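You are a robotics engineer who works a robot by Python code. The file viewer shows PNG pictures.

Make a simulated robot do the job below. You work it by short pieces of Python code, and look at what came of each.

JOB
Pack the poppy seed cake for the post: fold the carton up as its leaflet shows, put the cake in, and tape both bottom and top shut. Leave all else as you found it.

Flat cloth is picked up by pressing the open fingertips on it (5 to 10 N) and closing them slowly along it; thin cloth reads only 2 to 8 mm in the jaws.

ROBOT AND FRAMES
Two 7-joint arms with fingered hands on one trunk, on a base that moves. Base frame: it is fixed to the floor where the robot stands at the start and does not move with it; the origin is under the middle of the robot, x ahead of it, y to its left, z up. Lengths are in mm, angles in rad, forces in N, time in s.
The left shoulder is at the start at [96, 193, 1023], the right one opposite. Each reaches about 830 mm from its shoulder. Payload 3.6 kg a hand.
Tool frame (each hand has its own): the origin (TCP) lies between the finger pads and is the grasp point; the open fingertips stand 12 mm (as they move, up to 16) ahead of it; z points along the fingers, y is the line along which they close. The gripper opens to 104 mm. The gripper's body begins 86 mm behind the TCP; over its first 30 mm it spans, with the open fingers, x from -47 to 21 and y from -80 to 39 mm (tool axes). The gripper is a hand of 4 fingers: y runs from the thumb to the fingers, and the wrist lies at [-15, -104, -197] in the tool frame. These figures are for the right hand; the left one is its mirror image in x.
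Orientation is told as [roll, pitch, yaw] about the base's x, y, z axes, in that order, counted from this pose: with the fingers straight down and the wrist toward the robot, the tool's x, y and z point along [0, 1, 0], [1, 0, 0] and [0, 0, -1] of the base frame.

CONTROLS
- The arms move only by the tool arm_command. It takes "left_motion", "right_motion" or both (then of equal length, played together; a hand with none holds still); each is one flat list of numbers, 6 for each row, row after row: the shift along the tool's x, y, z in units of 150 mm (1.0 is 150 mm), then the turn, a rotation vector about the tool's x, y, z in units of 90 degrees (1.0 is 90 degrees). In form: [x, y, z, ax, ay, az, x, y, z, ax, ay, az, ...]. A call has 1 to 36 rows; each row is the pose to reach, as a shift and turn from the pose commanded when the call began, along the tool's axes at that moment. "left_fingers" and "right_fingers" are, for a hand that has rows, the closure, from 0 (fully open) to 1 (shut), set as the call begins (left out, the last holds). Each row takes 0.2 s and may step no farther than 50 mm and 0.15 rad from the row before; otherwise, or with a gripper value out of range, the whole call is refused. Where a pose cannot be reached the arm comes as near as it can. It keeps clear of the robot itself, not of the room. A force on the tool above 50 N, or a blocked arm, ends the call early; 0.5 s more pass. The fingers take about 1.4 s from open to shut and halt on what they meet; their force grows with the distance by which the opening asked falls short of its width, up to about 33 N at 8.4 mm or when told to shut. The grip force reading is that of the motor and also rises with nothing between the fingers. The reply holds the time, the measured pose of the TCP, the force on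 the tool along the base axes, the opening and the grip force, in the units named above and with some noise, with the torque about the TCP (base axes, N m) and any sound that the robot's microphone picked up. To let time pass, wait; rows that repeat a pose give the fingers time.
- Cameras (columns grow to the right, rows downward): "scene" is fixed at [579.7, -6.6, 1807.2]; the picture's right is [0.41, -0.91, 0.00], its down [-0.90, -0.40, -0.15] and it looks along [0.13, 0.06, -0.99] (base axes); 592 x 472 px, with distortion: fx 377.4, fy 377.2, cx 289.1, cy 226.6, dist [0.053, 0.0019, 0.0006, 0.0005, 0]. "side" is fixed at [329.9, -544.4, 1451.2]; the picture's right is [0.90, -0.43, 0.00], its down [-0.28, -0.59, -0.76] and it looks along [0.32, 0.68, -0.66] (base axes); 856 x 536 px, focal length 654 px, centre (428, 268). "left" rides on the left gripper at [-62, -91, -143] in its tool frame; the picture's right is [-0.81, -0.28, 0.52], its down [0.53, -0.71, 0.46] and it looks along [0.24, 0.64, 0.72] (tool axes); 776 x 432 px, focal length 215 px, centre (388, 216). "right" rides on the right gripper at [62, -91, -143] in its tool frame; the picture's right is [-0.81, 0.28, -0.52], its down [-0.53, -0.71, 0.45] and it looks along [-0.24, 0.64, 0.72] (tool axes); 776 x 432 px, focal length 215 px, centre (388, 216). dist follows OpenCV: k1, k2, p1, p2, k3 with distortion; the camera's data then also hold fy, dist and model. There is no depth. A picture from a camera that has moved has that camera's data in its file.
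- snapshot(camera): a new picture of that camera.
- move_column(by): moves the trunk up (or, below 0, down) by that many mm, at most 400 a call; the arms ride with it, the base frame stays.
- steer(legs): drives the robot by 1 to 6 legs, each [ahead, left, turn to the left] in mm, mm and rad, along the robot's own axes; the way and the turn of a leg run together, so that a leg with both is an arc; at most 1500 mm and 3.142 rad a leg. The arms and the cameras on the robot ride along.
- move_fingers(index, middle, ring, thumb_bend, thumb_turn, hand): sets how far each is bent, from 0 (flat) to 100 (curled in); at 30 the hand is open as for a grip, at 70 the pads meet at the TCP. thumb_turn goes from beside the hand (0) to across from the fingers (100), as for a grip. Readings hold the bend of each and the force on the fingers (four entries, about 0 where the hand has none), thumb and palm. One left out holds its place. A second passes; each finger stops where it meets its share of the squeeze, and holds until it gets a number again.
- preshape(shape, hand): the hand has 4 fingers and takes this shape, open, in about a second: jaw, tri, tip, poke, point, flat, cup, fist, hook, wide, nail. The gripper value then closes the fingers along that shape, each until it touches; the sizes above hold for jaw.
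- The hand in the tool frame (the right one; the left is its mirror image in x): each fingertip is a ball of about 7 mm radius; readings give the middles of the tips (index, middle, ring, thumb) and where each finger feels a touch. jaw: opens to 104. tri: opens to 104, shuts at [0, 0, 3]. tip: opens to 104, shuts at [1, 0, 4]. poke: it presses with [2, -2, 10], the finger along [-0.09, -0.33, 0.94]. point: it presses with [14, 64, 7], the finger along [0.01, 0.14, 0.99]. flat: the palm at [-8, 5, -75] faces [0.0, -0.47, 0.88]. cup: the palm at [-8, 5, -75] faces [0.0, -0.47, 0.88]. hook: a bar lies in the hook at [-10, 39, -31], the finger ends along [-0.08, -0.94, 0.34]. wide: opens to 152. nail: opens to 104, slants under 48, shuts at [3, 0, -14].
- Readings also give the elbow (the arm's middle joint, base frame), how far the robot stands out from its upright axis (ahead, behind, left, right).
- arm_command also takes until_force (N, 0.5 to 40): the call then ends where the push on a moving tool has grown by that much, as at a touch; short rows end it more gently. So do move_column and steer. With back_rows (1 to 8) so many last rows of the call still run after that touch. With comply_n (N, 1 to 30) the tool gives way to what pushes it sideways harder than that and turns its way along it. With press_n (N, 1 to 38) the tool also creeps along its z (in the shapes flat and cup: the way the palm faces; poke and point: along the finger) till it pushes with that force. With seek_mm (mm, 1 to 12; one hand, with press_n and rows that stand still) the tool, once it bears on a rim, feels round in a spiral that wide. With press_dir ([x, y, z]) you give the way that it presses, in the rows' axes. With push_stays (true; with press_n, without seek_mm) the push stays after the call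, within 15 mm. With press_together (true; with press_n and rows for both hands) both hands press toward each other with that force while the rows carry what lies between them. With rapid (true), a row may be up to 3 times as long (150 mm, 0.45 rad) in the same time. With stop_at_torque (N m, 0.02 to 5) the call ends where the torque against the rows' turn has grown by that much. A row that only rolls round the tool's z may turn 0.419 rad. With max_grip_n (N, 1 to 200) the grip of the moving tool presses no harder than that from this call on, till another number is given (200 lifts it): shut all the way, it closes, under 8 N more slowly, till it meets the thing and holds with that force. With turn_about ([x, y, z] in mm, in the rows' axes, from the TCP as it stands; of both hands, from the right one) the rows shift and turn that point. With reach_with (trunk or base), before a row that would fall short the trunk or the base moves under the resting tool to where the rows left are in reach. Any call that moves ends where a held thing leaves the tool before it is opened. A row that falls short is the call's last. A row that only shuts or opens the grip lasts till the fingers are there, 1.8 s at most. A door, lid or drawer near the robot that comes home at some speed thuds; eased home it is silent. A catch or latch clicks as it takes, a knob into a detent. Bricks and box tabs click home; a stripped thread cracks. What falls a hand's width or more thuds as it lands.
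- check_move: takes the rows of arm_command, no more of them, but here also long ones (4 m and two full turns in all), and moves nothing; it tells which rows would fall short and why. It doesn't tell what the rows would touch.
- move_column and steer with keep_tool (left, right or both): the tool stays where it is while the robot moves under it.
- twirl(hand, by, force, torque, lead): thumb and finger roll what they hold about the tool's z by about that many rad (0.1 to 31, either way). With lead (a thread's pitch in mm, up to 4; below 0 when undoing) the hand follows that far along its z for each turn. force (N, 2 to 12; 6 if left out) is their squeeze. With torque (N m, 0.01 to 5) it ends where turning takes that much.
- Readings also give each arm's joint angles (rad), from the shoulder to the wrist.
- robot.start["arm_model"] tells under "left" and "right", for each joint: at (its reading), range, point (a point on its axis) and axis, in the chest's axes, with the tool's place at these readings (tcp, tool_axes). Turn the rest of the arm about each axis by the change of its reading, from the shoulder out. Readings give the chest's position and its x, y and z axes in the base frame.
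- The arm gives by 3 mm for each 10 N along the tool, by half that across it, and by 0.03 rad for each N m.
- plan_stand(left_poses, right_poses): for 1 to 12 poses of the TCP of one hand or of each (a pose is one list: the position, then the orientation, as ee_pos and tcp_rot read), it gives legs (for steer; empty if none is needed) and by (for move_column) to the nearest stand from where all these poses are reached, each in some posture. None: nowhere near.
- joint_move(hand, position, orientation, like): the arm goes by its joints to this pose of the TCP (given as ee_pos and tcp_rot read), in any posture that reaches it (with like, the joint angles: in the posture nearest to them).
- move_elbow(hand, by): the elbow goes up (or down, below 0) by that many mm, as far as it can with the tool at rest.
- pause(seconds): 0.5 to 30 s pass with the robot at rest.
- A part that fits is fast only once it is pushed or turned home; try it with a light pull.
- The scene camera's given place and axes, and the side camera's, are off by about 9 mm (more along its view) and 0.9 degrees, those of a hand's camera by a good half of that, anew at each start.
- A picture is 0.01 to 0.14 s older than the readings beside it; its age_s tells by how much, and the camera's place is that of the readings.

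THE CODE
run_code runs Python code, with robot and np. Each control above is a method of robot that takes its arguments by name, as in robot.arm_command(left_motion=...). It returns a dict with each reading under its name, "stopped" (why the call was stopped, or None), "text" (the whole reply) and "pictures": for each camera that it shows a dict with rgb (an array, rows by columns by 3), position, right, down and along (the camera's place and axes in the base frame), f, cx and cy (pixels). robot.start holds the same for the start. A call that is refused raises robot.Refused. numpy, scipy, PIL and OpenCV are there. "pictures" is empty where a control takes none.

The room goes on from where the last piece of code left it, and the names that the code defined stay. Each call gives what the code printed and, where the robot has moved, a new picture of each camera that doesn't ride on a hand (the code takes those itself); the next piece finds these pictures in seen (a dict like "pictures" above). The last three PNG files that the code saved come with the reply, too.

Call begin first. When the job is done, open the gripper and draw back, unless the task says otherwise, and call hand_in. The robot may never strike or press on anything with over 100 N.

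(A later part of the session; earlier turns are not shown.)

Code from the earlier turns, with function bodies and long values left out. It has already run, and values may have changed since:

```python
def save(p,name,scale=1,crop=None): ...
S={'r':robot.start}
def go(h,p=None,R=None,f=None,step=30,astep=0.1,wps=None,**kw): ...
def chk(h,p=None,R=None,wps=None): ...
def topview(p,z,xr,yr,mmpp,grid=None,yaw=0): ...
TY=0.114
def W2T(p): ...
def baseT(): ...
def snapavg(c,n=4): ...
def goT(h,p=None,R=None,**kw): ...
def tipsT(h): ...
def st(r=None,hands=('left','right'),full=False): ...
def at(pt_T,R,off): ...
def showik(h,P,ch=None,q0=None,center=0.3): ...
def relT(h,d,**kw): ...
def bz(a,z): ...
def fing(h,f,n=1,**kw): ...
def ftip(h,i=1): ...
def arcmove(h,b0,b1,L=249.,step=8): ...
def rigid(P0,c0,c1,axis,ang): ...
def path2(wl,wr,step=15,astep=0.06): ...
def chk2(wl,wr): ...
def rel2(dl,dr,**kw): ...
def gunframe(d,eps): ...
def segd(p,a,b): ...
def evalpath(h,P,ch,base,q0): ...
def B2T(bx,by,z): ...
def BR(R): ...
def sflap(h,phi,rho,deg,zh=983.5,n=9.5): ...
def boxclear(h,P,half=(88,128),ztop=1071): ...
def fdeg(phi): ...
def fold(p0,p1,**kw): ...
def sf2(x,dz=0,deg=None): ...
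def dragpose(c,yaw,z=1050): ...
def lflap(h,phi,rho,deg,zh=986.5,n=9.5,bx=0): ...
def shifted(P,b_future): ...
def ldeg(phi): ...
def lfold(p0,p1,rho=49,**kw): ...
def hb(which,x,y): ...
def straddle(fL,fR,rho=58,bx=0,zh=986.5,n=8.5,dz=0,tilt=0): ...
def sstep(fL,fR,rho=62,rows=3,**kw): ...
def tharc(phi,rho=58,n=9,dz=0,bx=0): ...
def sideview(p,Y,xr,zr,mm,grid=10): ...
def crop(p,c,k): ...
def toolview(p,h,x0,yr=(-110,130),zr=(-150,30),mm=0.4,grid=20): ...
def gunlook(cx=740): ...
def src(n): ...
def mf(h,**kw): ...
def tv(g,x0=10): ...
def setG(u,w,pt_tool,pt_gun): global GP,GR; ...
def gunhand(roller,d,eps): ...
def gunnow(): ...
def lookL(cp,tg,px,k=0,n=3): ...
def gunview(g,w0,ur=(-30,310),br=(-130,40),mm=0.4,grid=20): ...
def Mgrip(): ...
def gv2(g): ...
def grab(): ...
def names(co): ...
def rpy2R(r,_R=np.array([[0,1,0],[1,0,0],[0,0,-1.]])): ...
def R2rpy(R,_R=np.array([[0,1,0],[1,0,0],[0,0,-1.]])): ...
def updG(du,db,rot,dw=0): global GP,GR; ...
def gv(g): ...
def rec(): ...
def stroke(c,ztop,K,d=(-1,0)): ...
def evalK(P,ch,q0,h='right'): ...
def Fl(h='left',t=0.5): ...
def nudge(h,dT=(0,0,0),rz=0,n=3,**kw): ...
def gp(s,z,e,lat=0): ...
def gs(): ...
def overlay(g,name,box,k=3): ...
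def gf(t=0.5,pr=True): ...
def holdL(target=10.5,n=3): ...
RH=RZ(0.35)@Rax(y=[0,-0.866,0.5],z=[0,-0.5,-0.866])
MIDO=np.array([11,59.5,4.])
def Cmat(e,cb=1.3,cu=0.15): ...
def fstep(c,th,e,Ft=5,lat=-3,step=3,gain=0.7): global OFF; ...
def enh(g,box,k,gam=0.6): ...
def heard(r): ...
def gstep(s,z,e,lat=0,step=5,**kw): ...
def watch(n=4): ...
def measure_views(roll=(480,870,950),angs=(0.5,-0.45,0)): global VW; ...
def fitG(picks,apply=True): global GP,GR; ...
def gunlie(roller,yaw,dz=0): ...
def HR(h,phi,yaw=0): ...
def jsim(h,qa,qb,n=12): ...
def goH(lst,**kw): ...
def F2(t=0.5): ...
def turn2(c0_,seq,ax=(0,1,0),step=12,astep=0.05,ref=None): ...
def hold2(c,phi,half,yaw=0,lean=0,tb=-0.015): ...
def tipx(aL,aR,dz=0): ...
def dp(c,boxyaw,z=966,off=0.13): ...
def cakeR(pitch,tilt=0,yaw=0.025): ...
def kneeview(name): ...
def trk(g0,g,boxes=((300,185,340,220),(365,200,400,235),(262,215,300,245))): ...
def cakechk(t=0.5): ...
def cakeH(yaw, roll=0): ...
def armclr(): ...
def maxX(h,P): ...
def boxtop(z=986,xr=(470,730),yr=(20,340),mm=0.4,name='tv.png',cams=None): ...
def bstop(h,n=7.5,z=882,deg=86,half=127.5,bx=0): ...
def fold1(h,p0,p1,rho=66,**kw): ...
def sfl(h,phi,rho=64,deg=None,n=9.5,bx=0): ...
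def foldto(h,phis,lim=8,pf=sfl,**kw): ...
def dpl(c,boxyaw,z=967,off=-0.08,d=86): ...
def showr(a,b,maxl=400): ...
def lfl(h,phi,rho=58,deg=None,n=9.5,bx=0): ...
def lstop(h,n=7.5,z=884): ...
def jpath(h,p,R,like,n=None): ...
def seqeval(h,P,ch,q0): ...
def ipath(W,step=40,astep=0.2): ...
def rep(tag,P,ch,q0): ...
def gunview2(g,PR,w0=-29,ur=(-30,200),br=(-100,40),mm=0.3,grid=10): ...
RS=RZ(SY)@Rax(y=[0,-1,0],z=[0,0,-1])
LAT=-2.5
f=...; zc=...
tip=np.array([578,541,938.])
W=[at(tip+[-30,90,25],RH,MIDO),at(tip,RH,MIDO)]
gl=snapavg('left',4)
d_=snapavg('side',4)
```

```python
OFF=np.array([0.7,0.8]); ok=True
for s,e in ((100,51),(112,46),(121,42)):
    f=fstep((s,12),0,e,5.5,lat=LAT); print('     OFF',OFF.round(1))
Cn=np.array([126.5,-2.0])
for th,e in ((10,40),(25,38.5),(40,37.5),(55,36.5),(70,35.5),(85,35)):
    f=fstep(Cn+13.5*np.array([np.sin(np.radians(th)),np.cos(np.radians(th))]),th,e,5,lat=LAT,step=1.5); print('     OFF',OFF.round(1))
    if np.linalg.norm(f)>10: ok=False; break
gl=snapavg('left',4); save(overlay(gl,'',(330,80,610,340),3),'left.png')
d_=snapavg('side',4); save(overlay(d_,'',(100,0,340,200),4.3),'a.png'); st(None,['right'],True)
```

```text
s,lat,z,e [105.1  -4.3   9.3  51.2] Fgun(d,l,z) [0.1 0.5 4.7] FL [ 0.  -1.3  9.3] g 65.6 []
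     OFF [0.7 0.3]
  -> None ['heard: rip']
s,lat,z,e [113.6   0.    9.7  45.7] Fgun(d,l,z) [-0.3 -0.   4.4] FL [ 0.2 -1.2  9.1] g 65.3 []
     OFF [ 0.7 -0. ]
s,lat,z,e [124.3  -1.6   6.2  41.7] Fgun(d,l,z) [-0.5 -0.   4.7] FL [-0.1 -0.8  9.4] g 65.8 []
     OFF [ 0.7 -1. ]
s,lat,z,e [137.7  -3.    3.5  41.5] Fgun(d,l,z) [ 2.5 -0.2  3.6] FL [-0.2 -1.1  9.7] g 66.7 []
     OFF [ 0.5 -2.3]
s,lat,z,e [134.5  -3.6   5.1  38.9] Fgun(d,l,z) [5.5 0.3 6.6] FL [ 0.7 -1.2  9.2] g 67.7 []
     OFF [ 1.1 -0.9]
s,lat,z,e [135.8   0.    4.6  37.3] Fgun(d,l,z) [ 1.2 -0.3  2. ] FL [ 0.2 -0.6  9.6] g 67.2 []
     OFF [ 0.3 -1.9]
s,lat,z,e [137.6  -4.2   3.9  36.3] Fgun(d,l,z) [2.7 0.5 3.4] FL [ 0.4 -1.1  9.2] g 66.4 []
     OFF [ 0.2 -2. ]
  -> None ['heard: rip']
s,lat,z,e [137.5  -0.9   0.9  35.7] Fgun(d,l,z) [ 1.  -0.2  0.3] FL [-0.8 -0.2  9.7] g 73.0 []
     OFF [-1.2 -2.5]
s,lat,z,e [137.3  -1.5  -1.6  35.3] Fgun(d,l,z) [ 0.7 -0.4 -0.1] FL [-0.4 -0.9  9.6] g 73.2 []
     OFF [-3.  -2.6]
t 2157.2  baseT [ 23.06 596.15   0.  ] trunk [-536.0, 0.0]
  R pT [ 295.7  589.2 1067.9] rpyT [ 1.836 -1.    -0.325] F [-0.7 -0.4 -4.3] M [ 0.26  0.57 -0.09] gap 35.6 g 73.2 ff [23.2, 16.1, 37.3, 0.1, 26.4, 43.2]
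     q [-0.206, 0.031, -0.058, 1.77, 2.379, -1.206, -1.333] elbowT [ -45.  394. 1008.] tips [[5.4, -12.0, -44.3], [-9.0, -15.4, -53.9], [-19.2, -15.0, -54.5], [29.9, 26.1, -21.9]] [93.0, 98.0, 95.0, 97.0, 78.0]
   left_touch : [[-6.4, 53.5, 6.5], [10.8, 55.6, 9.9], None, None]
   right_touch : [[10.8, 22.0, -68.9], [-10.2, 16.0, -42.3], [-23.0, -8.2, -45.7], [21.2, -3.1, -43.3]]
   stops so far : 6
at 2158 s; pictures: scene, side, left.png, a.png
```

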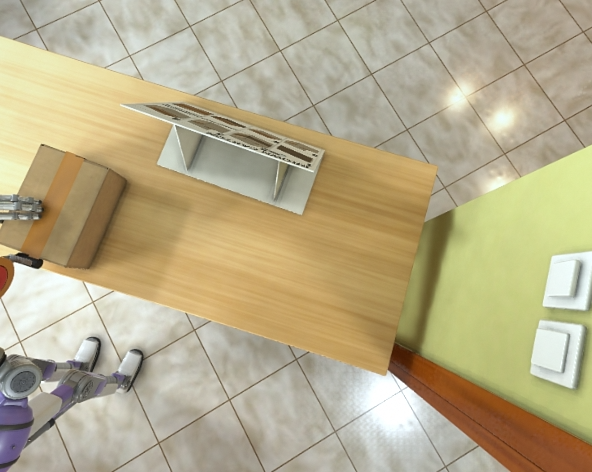

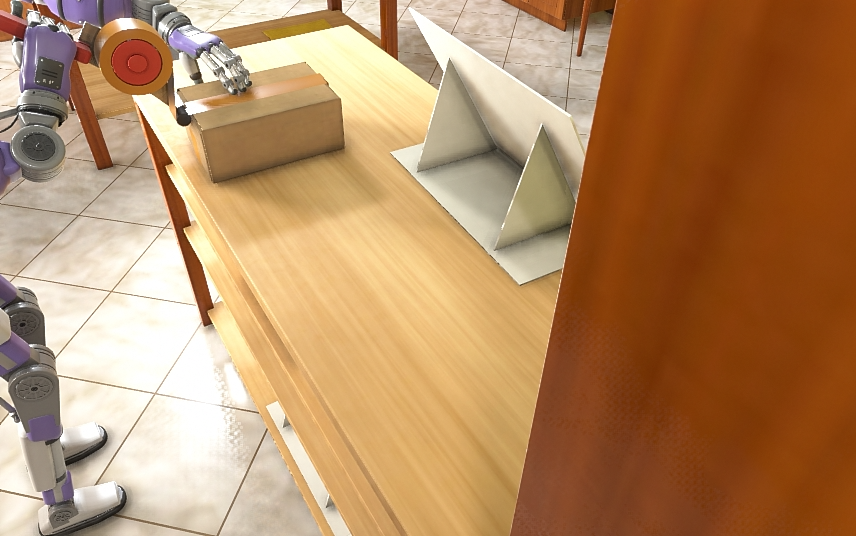

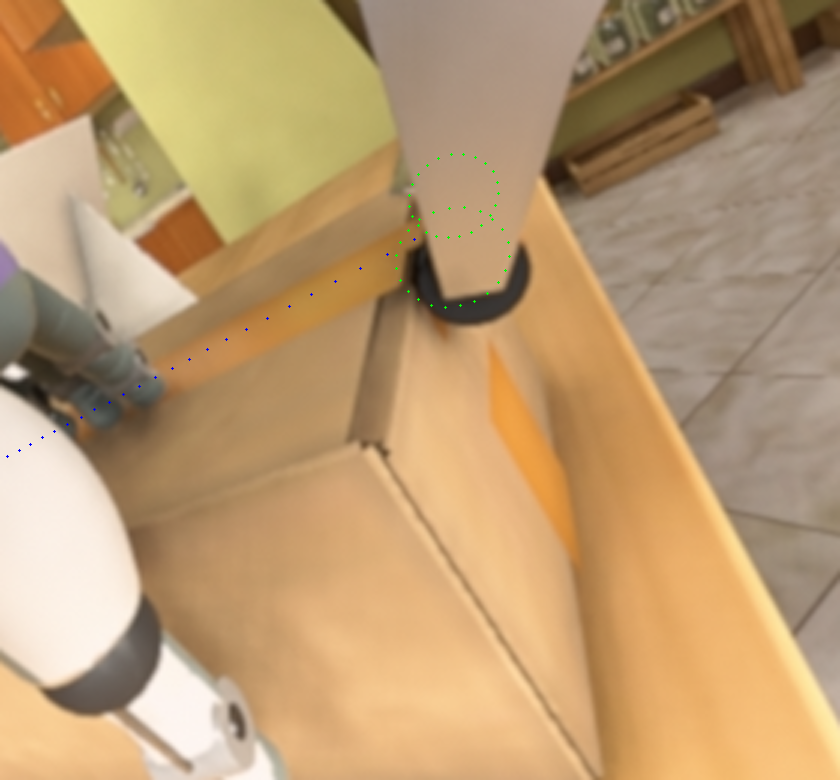

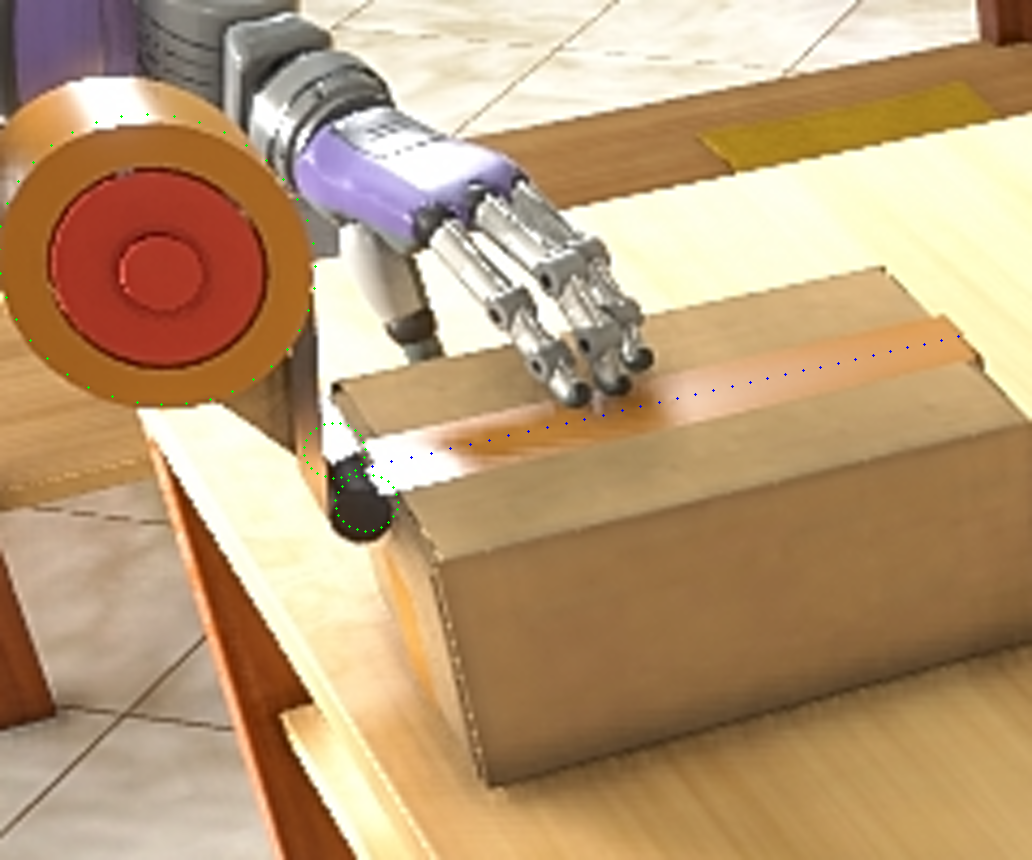

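```python
updG(0,5.5,-0.024); m=gs(); print(m)
sc_=m[0]-2.0; z0=m[2]
for i in range(4):
    f=gstep(sc_,z0,35,lat=LAT,step=1)
    if f[0]>3.6: break
    sc_-=np.clip((4.3-f[0])*0.5,0.5,1.5)
for z in (-12,-19,-27,-35,-43,-50):
    f=gstep(sc_,z,35,lat=LAT,step=2)
    sc_=0.5*(sc_+gs()[0])+np.clip((f[0]-4.4)*0.6,-1.5,1.5)
    if np.linalg.norm(f)>10: break
gl=snapavg('left',6); save(np.hstack([overlay(gl,'',(400,110,600,330),4),enh(gl,(400,110,600,330),4)]),'left.png')
d_=snapavg('side',4); save(overlay(d_,'',(100,0,340,200),4.3),'a.png'); st(None,['right'],True)
```

```text
GP [-228.   -47.4  -72.5] [[0.996, 0.092, 0.015], [0.089, -0.985, 0.15], [0.029, -0.148, -0.989]]
[140.468  -1.462  -6.124  36.707]
s,lat,z,e [137.8  -4.3  -6.5  35.1] Fgun(d,l,z) [2.5 0.5 0.1] FL [ 0.  -1.2  9.4] g 74.3 []
s,lat,z,e [138.2  -2.4  -6.2  35.1] Fgun(d,l,z) [ 2.  -0.4 -0.1] FL [-0.4 -1.   9.2] g 74.1 []
s,lat,z,e [136.6  -0.   -6.5  35.2] Fgun(d,l,z) [3.7 0.2 0.2] FL [-0.1 -0.9  9.4] g 75.4 []
s,lat,z,e [136.3  -2.  -12.2  35.1] Fgun(d,l,z) [2.7 0.4 0.6] FL [-0.3 -1.   9.5] g 75.8 []
s,lat,z,e [136.5  -5.3 -20.   35. ] Fgun(d,l,z) [ 3.3 -0.1  0.4] FL [-0.4 -1.4  9.6] g 75.8 []
  -> None ['heard: rip']
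s,lat,z,e [135.7  -1.1 -28.9  35.2] Fgun(d,l,z) [4.2 0.2 0.7] FL [-0.1 -1.4  9. ] g 76.4 []
s,lat,z,e [135.8  -3.5 -33.2  35.2] Fgun(d,l,z) [ 3.9 -0.   0.4] FL [ 0.6 -1.1  9.6] g 76.8 []
  -> None ['heard: rip']
s,lat,z,e [135.1  -3.2 -46.   35.3] Fgun(d,l,z) [4.  0.6 0.6] FL [ 0.  -1.   9.6] g 77.1 []
s,lat,z,e [134.1  -2.5 -48.9  34.8] Fgun(d,l,z) [3.7 0.2 0.3] FL [-0.  -1.   9.2] g 77.3 []
t 2175.9  baseT [ 23.06 596.15   0.  ] trunk [-536.0, 0.0]
  R pT [ 296.5  588.6 1019.3] rpyT [ 1.847 -1.033 -0.333] F [-3.7  0.3 -3.9] M [ 0.26  0.99 -0.24] gap 35.7 g 77.3 ff [26.7, 16.2, 38.6, 0.0, 26.3, 46.3]
     q [-0.145, 0.012, -0.038, 1.543, 2.393, -1.367, -1.456] elbowT [ -26.  398. 1004.] tips [[5.4, -12.0, -44.3], [-9.1, -15.0, -55.5], [-19.2, -15.0, -54.5], [29.9, 25.1, -23.4]] [93.0, 98.0, 95.0, 97.0, 78.0]
   left_touch : [[-5.3, 52.4, 7.9], [10.9, 56.1, 9.6], None, None]
   right_touch : [[11.2, 22.4, -67.9], [-9.4, 15.1, -42.0], [-21.5, -9.2, -45.3], [21.9, -3.4, -43.8]]
   stops so far : 6
at 2178 s; pictures: scene, side, left.png, a.png
```

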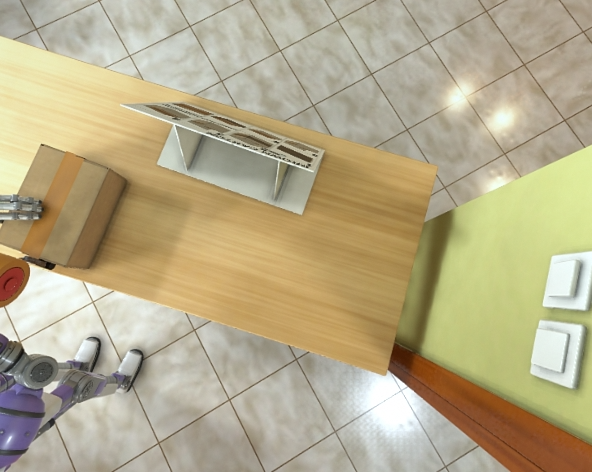

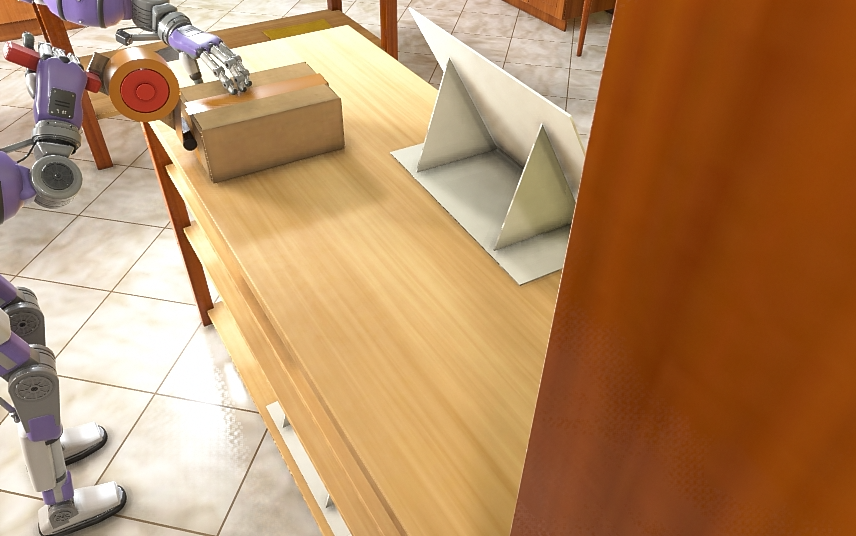

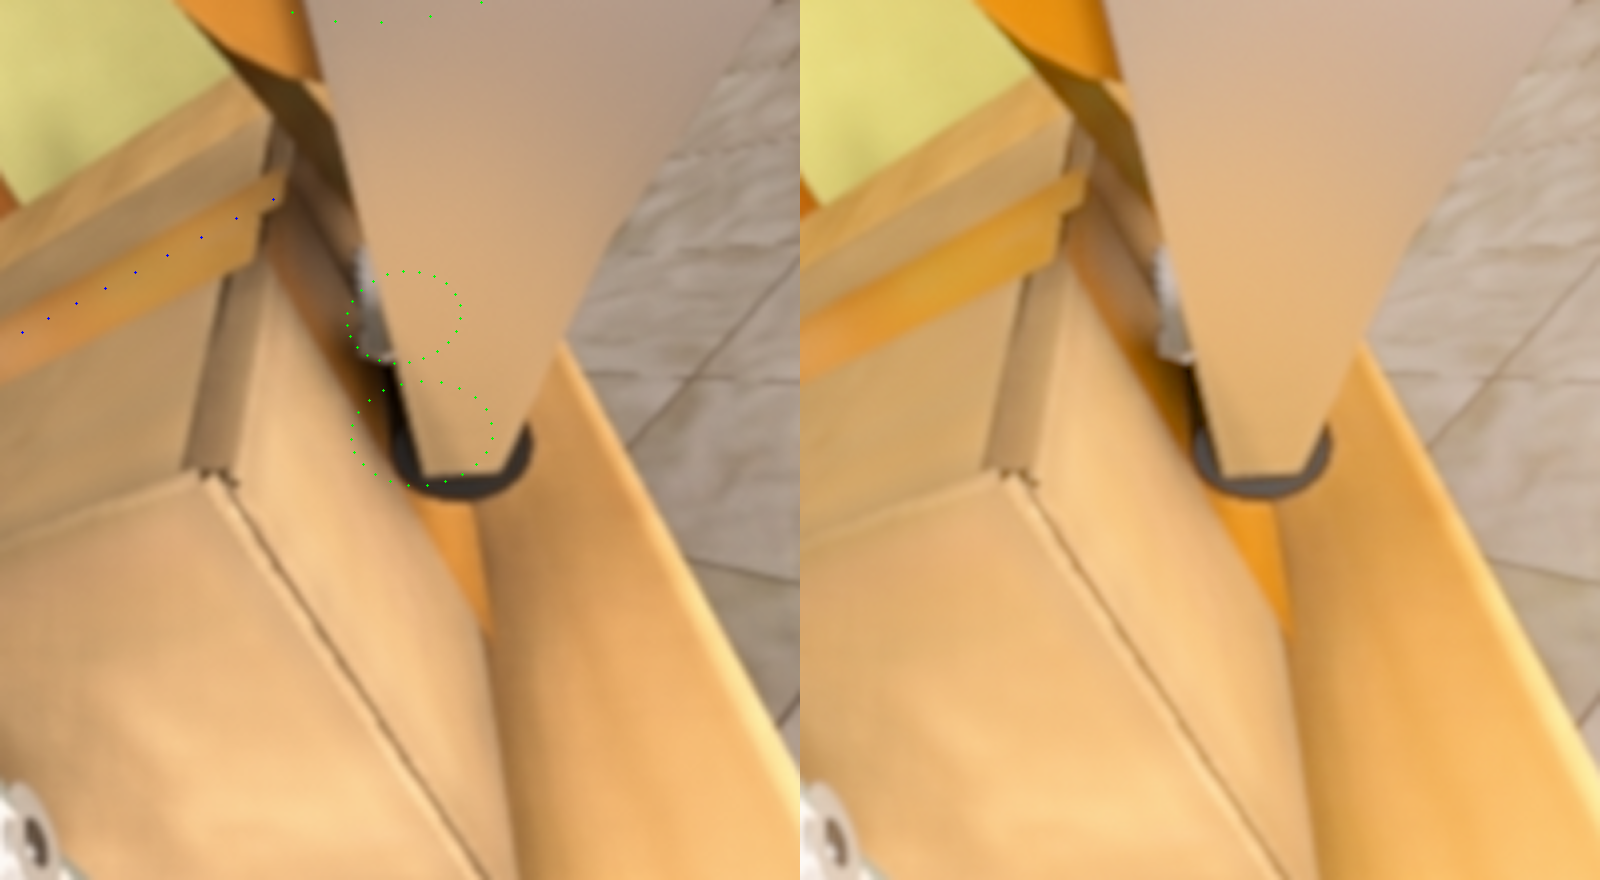

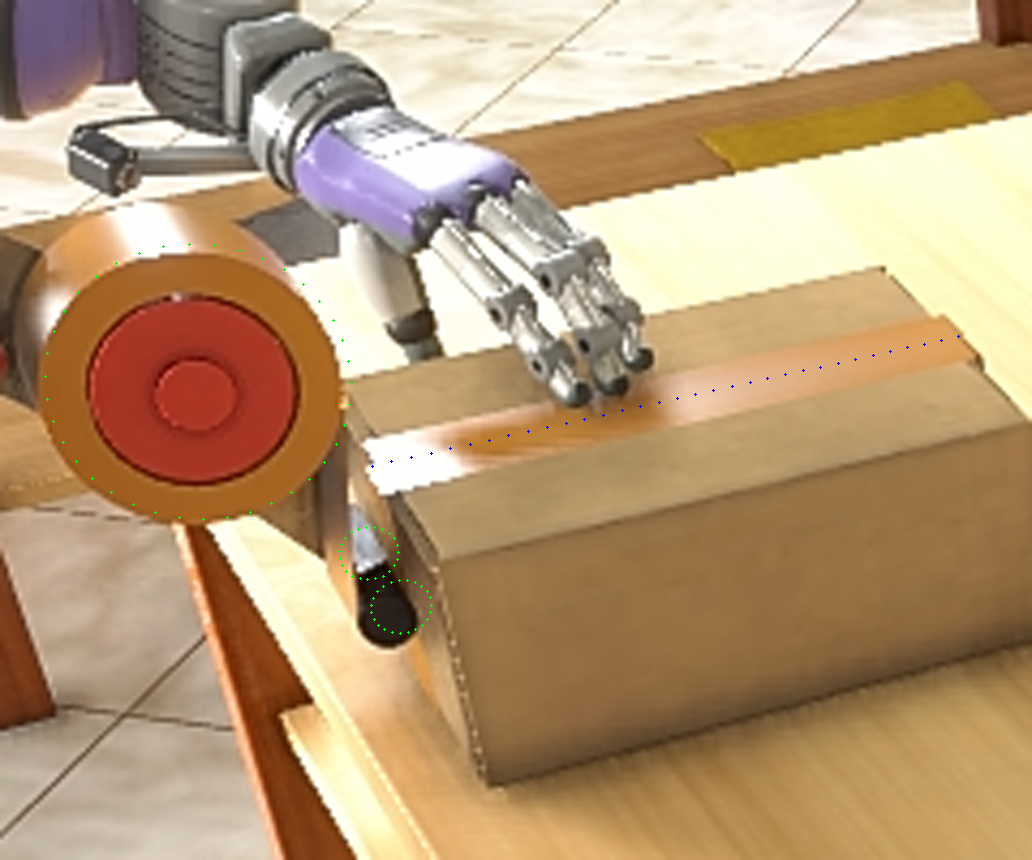

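```python
f=gstep(sc_,-55,35,lat=LAT,step=2)
sc_=0.5*(sc_+gs()[0])+np.clip((f[0]-4.4)*0.6,-1.5,1.5)
cut=False
for e in (39,43,46,49,52,55,58):
    r=go('right',*gp(sc_,-56,e,LAT),step=2.5,astep=0.03,quiet=True); hd=heard(r)
    f=gf(); hd+=heard(S['r']); print('   ',hd,r['stopped'])
    if any('snap' in x for x in hd): cut=True; break
    sc_=0.5*(sc_+gs()[0])+np.clip((f[0]-4.3)*0.8,-2,2)
    if f[0]>8: break
print('cut',cut)
gl=snapavg('left',6); save(np.hstack([overlay(gl,'',(400,110,600,330),4),enh(gl,(400,110,600,330),4)]),'left.png')
d_=snapavg('side',4); save(overlay(d_,'',(100,0,340,200),4.3),'a.png')
```

```text
-> None ['heard: snap, rip']
s,lat,z,e [134.8  -3.5 -53.7  34.8] Fgun(d,l,z) [ 3.6  0.3 -0.2] FL [-0.4 -0.2 10.3] g 77.5 []
s,lat,z,e [133.9  -1.1 -55.4  38.8] Fgun(d,l,z) [4.  0.1 0.7] FL [ 0.  -1.   9.3] g 78.0 []
    [] None
s,lat,z,e [132.2  -1.1 -55.2  43. ] Fgun(d,l,z) [ 2.4  0.1 -0.3] FL [-0.7 -0.2  9.8] g 77.6 []
    [] None
s,lat,z,e [131.6  -2.9 -54.4  46.1] Fgun(d,l,z) [4.1 0.9 1.4] FL [ 0.4 -1.2  9.1] g 77.3 []
    ['heard: snap'] None
cut True
at 2190 s; pictures: scene, side, left.png, a.png
```

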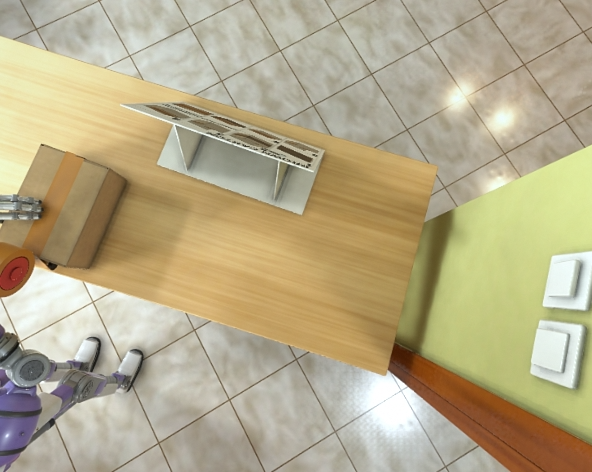

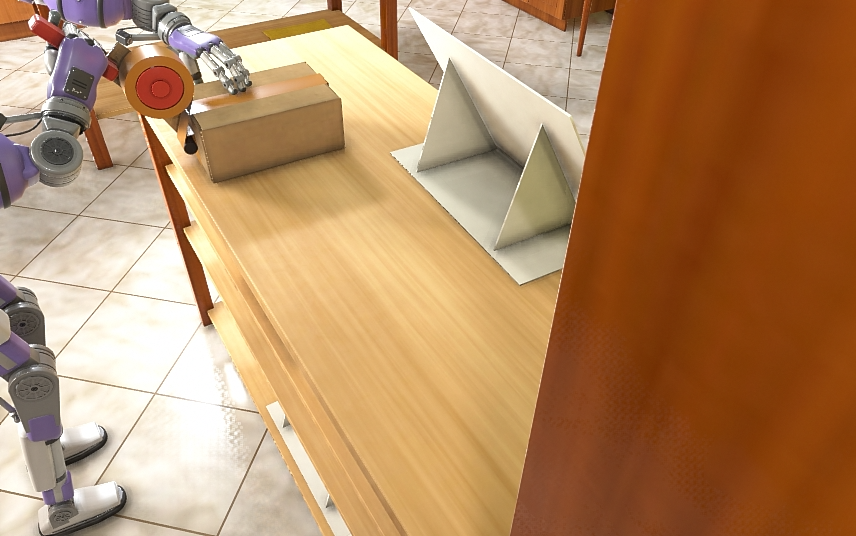

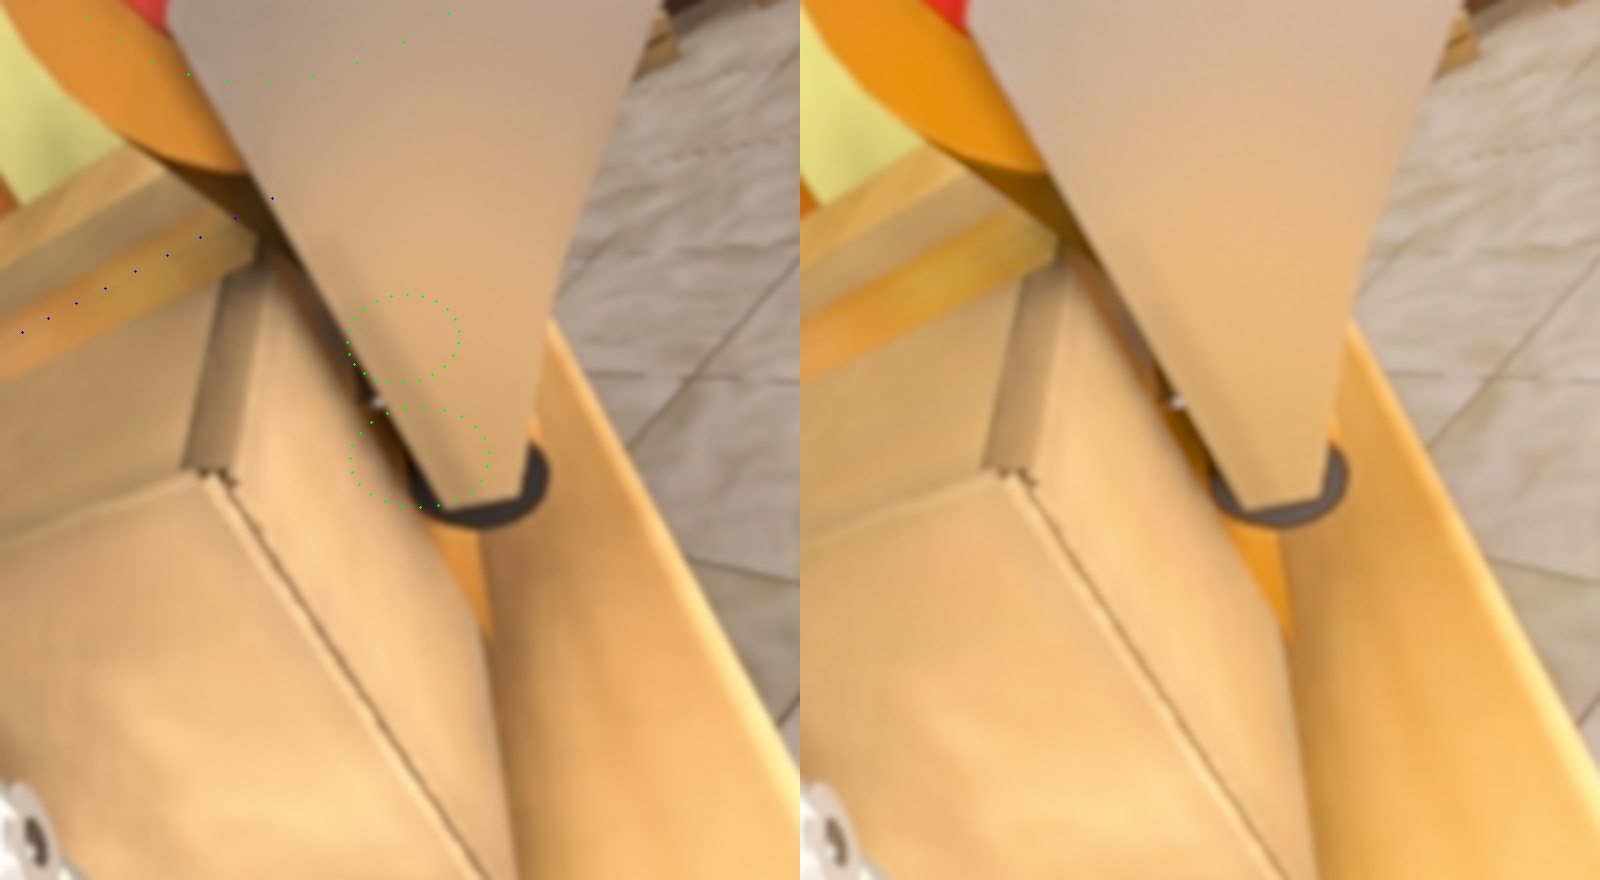

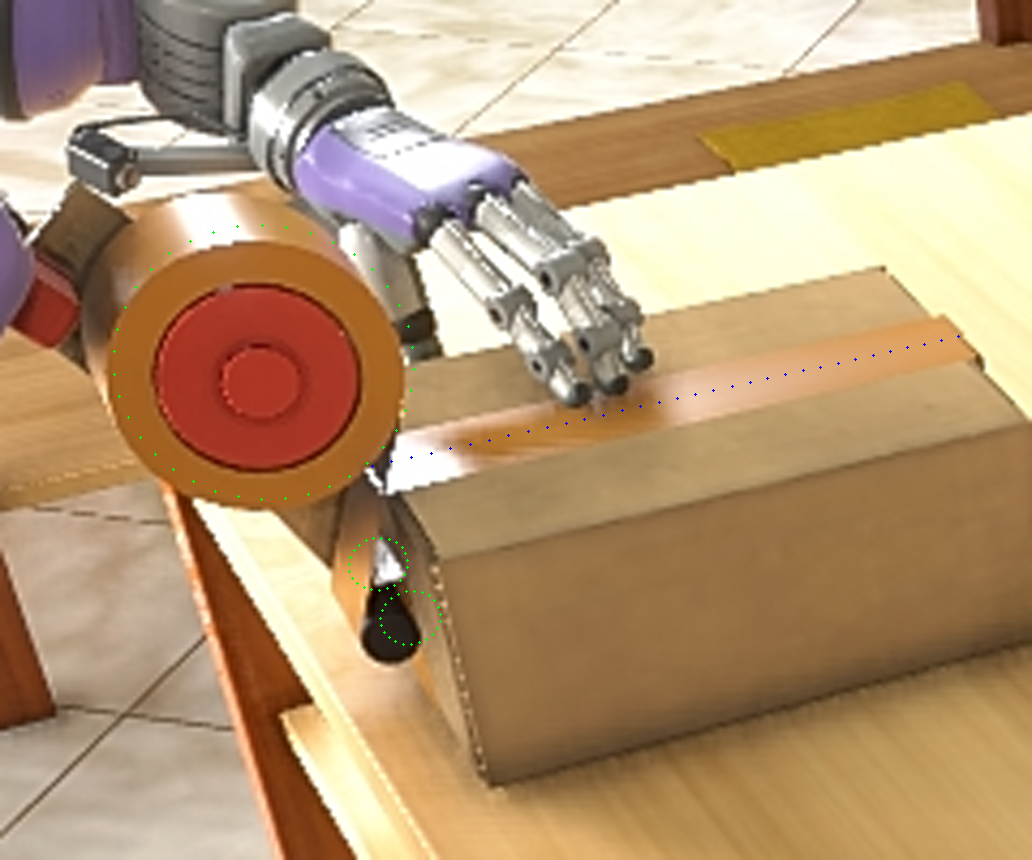

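```python
gstep(145,-56,46,lat=LAT,step=3)
gstep(175,-50,48,lat=LAT,step=8)
gstep(205,-20,55,lat=-40,step=12)
gl=snapavg('left',8); save(np.hstack([enh(gl,(400,110,600,330),4,1.0),enh(gl,(400,110,600,330),4,0.7)]),'left.png')
d_=snapavg('side',6); save(enh(d_,(100,0,340,200),4.3,0.9),'a.png')
```

```text
s,lat,z,e [141.1  -2.6 -56.   45.1] Fgun(d,l,z) [-0.5 -0.2  0.3] FL [-0.3 -1.2  9.2] g 73.7 []
s,lat,z,e [173.9  -4.2 -47.   47.3] Fgun(d,l,z) [0.5 0.1 0.2] FL [-0.7 -0.3  9.8] g 74.0 []
s,lat,z,e [204.2 -38.6 -19.9  54.9] Fgun(d,l,z) [-0.1 -0.4  0.4] FL [-0.1 -0.9  9.4] g 73.3 []
at 2201 s; pictures: scene, side, left.png, a.png
```

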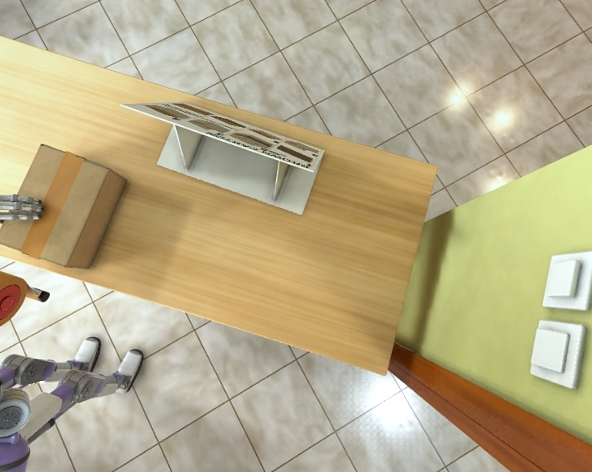

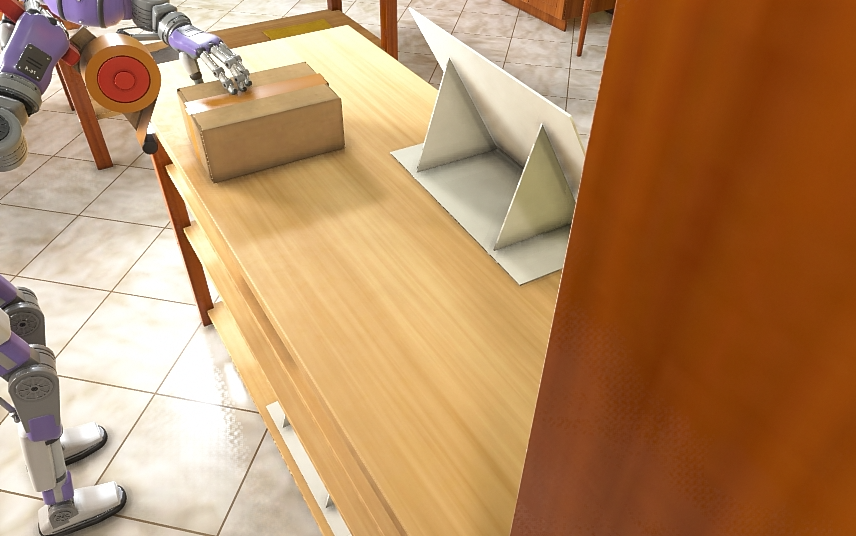

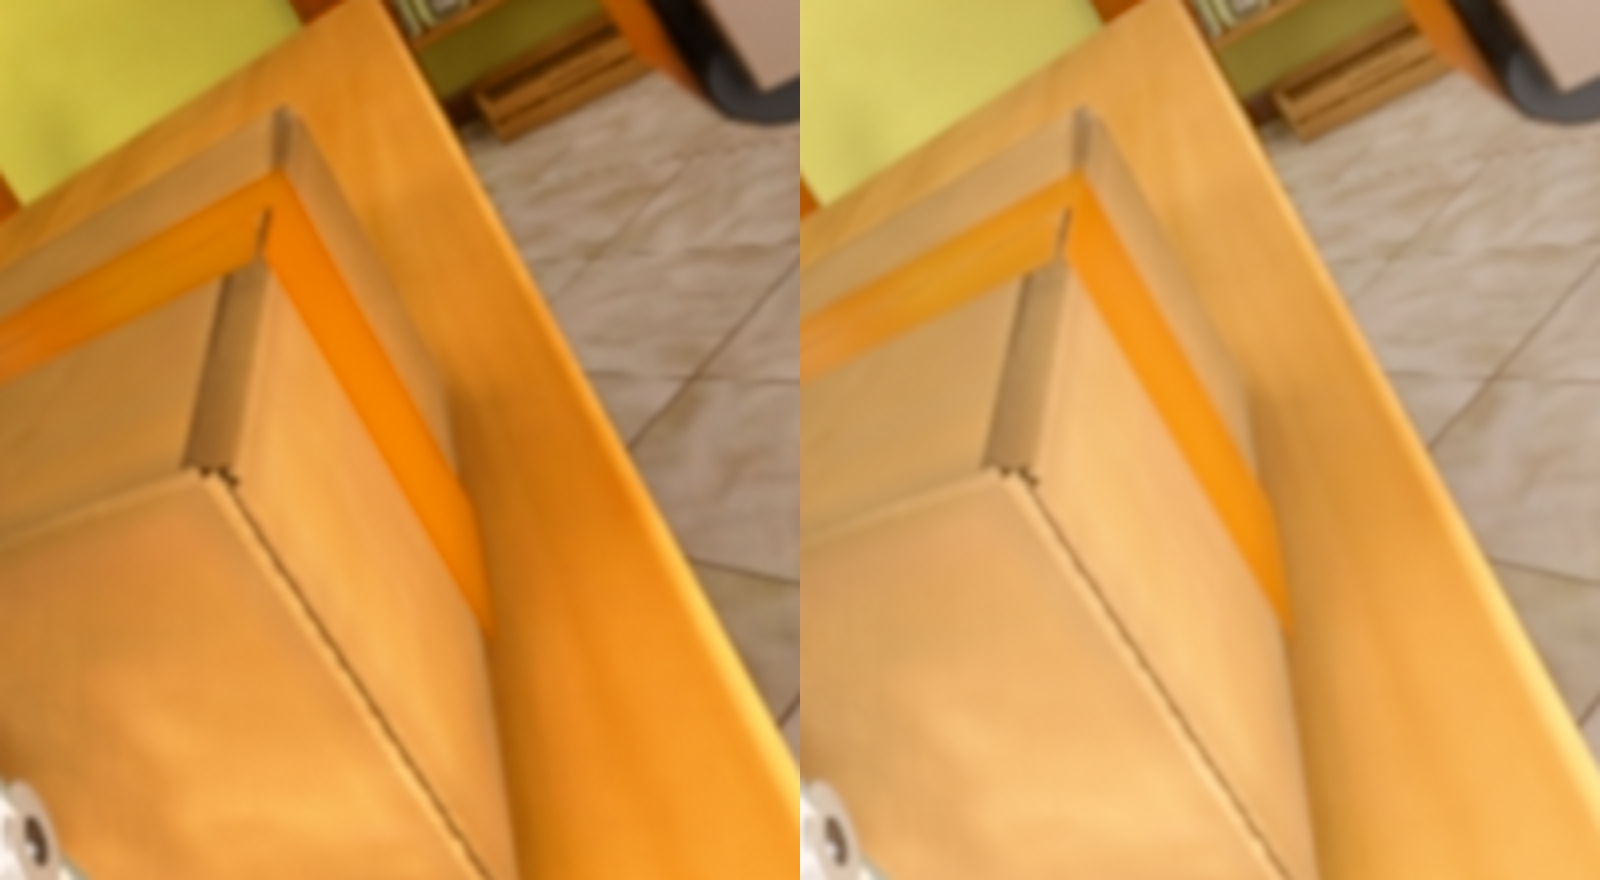

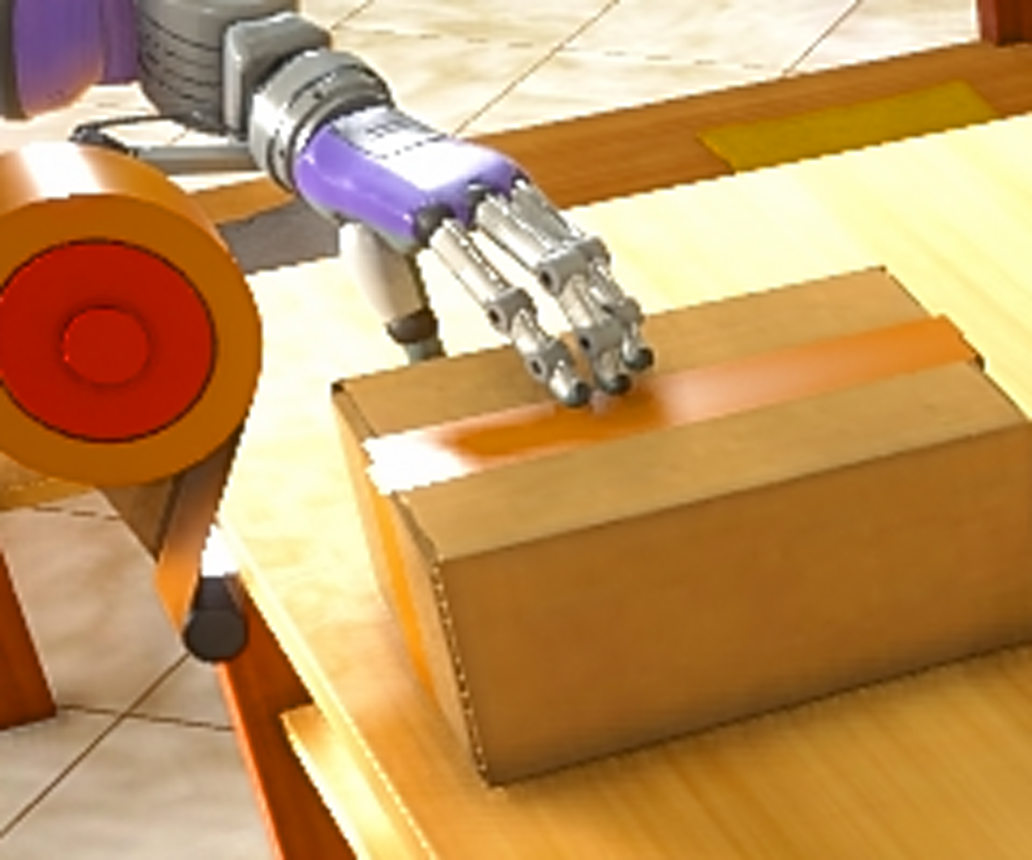

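```python
relT('left',[0,8,30],step=6,quiet=True); relT('left',[-20,110,90],step=15,quiet=True)
bb=baseT()
PC=gunhand([bb[0]+375,bb[1]-100,1040],[-1,0],85)
W=[gp(215,60,65,-40),PC]
print(chk('right',wps=W)[:60]); showik('right',W)
r=go('right',wps=W,astep=0.07,step=20,quiet=True); print(r['stopped'],r['right_joint angles'],W2T(r['right_elbow']).round())
mf('right',thumb_bend=80,thumb_turn=72); watch(3); Fl('right')
gl=snapavg('left',4); s_=snapavg('scene',6); d_=snapavg('side',6)
save(np.hstack([topview(c,904,(440,760),(400,640),0.4,20,TY) for c in (s_,d_)]),'tv.png'); save(gl,'left.png',1.5)
```

```text
every row is in reach
right fingertips at the last pose, as 
r err 0.0 0.0 q [-0.28  0.21  0.01  2.4   1.86 -0.6  -0.19] elb [ -65.  336. 1020.] wr [ 208.  375. 1110.]
r err 0.0 0.0 q [ 0.28  0.41 -0.1   2.4   0.98 -0.73  1.24] elb [ 102.  281. 1034.] wr [ 286.  378. 1235.]
None [0.805, 1.133, -0.908, 2.402, 2.754, 0.353, -0.129] [ 138.  130. 1205.]
bend [93.0, 98.0, 95.0, 81.0, 71.0] ff [14.1, 15.7, 34.5, 0.0, 0.0, 26.5] tips [[4.7, -12.9, -44.8], [-9.8, -14.7, -53.9], [-20.9, -15.0, -53.6], [40.6, -0.9, -6.1]] F [ 0.4 -0.4 -3.6] M [0.25, 0.13, -0.06] [[10.5, 21.6, -64.5], [-9.3, 16.5, -41.2], [-21.4, -7.8, -44.9], None]
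   44.9 [14.0, 15.7, 34.4, 0.1, 0.0, 26.3] [93.0, 98.0, 95.0, 81.0, 71.0]
   45.2 [14.2, 15.6, 34.6, 0.1, 0.1, 26.4] [93.0, 98.0, 95.0, 81.0, 71.0]
   45.2 [14.1, 15.7, 34.5, 0.1, 0.0, 26.5] [93.0, 98.0, 95.0, 81.0, 71.0]
r [ 413.1  556.1 1276.1] F [-0.2  0.1 -4. ] M [ 0.23  0.14 -0.03] [14.1, 15.7, 34.4, 0.0, 0.0, 26.4]
at 2211 s; pictures: scene, side, tv.png, left.png
```

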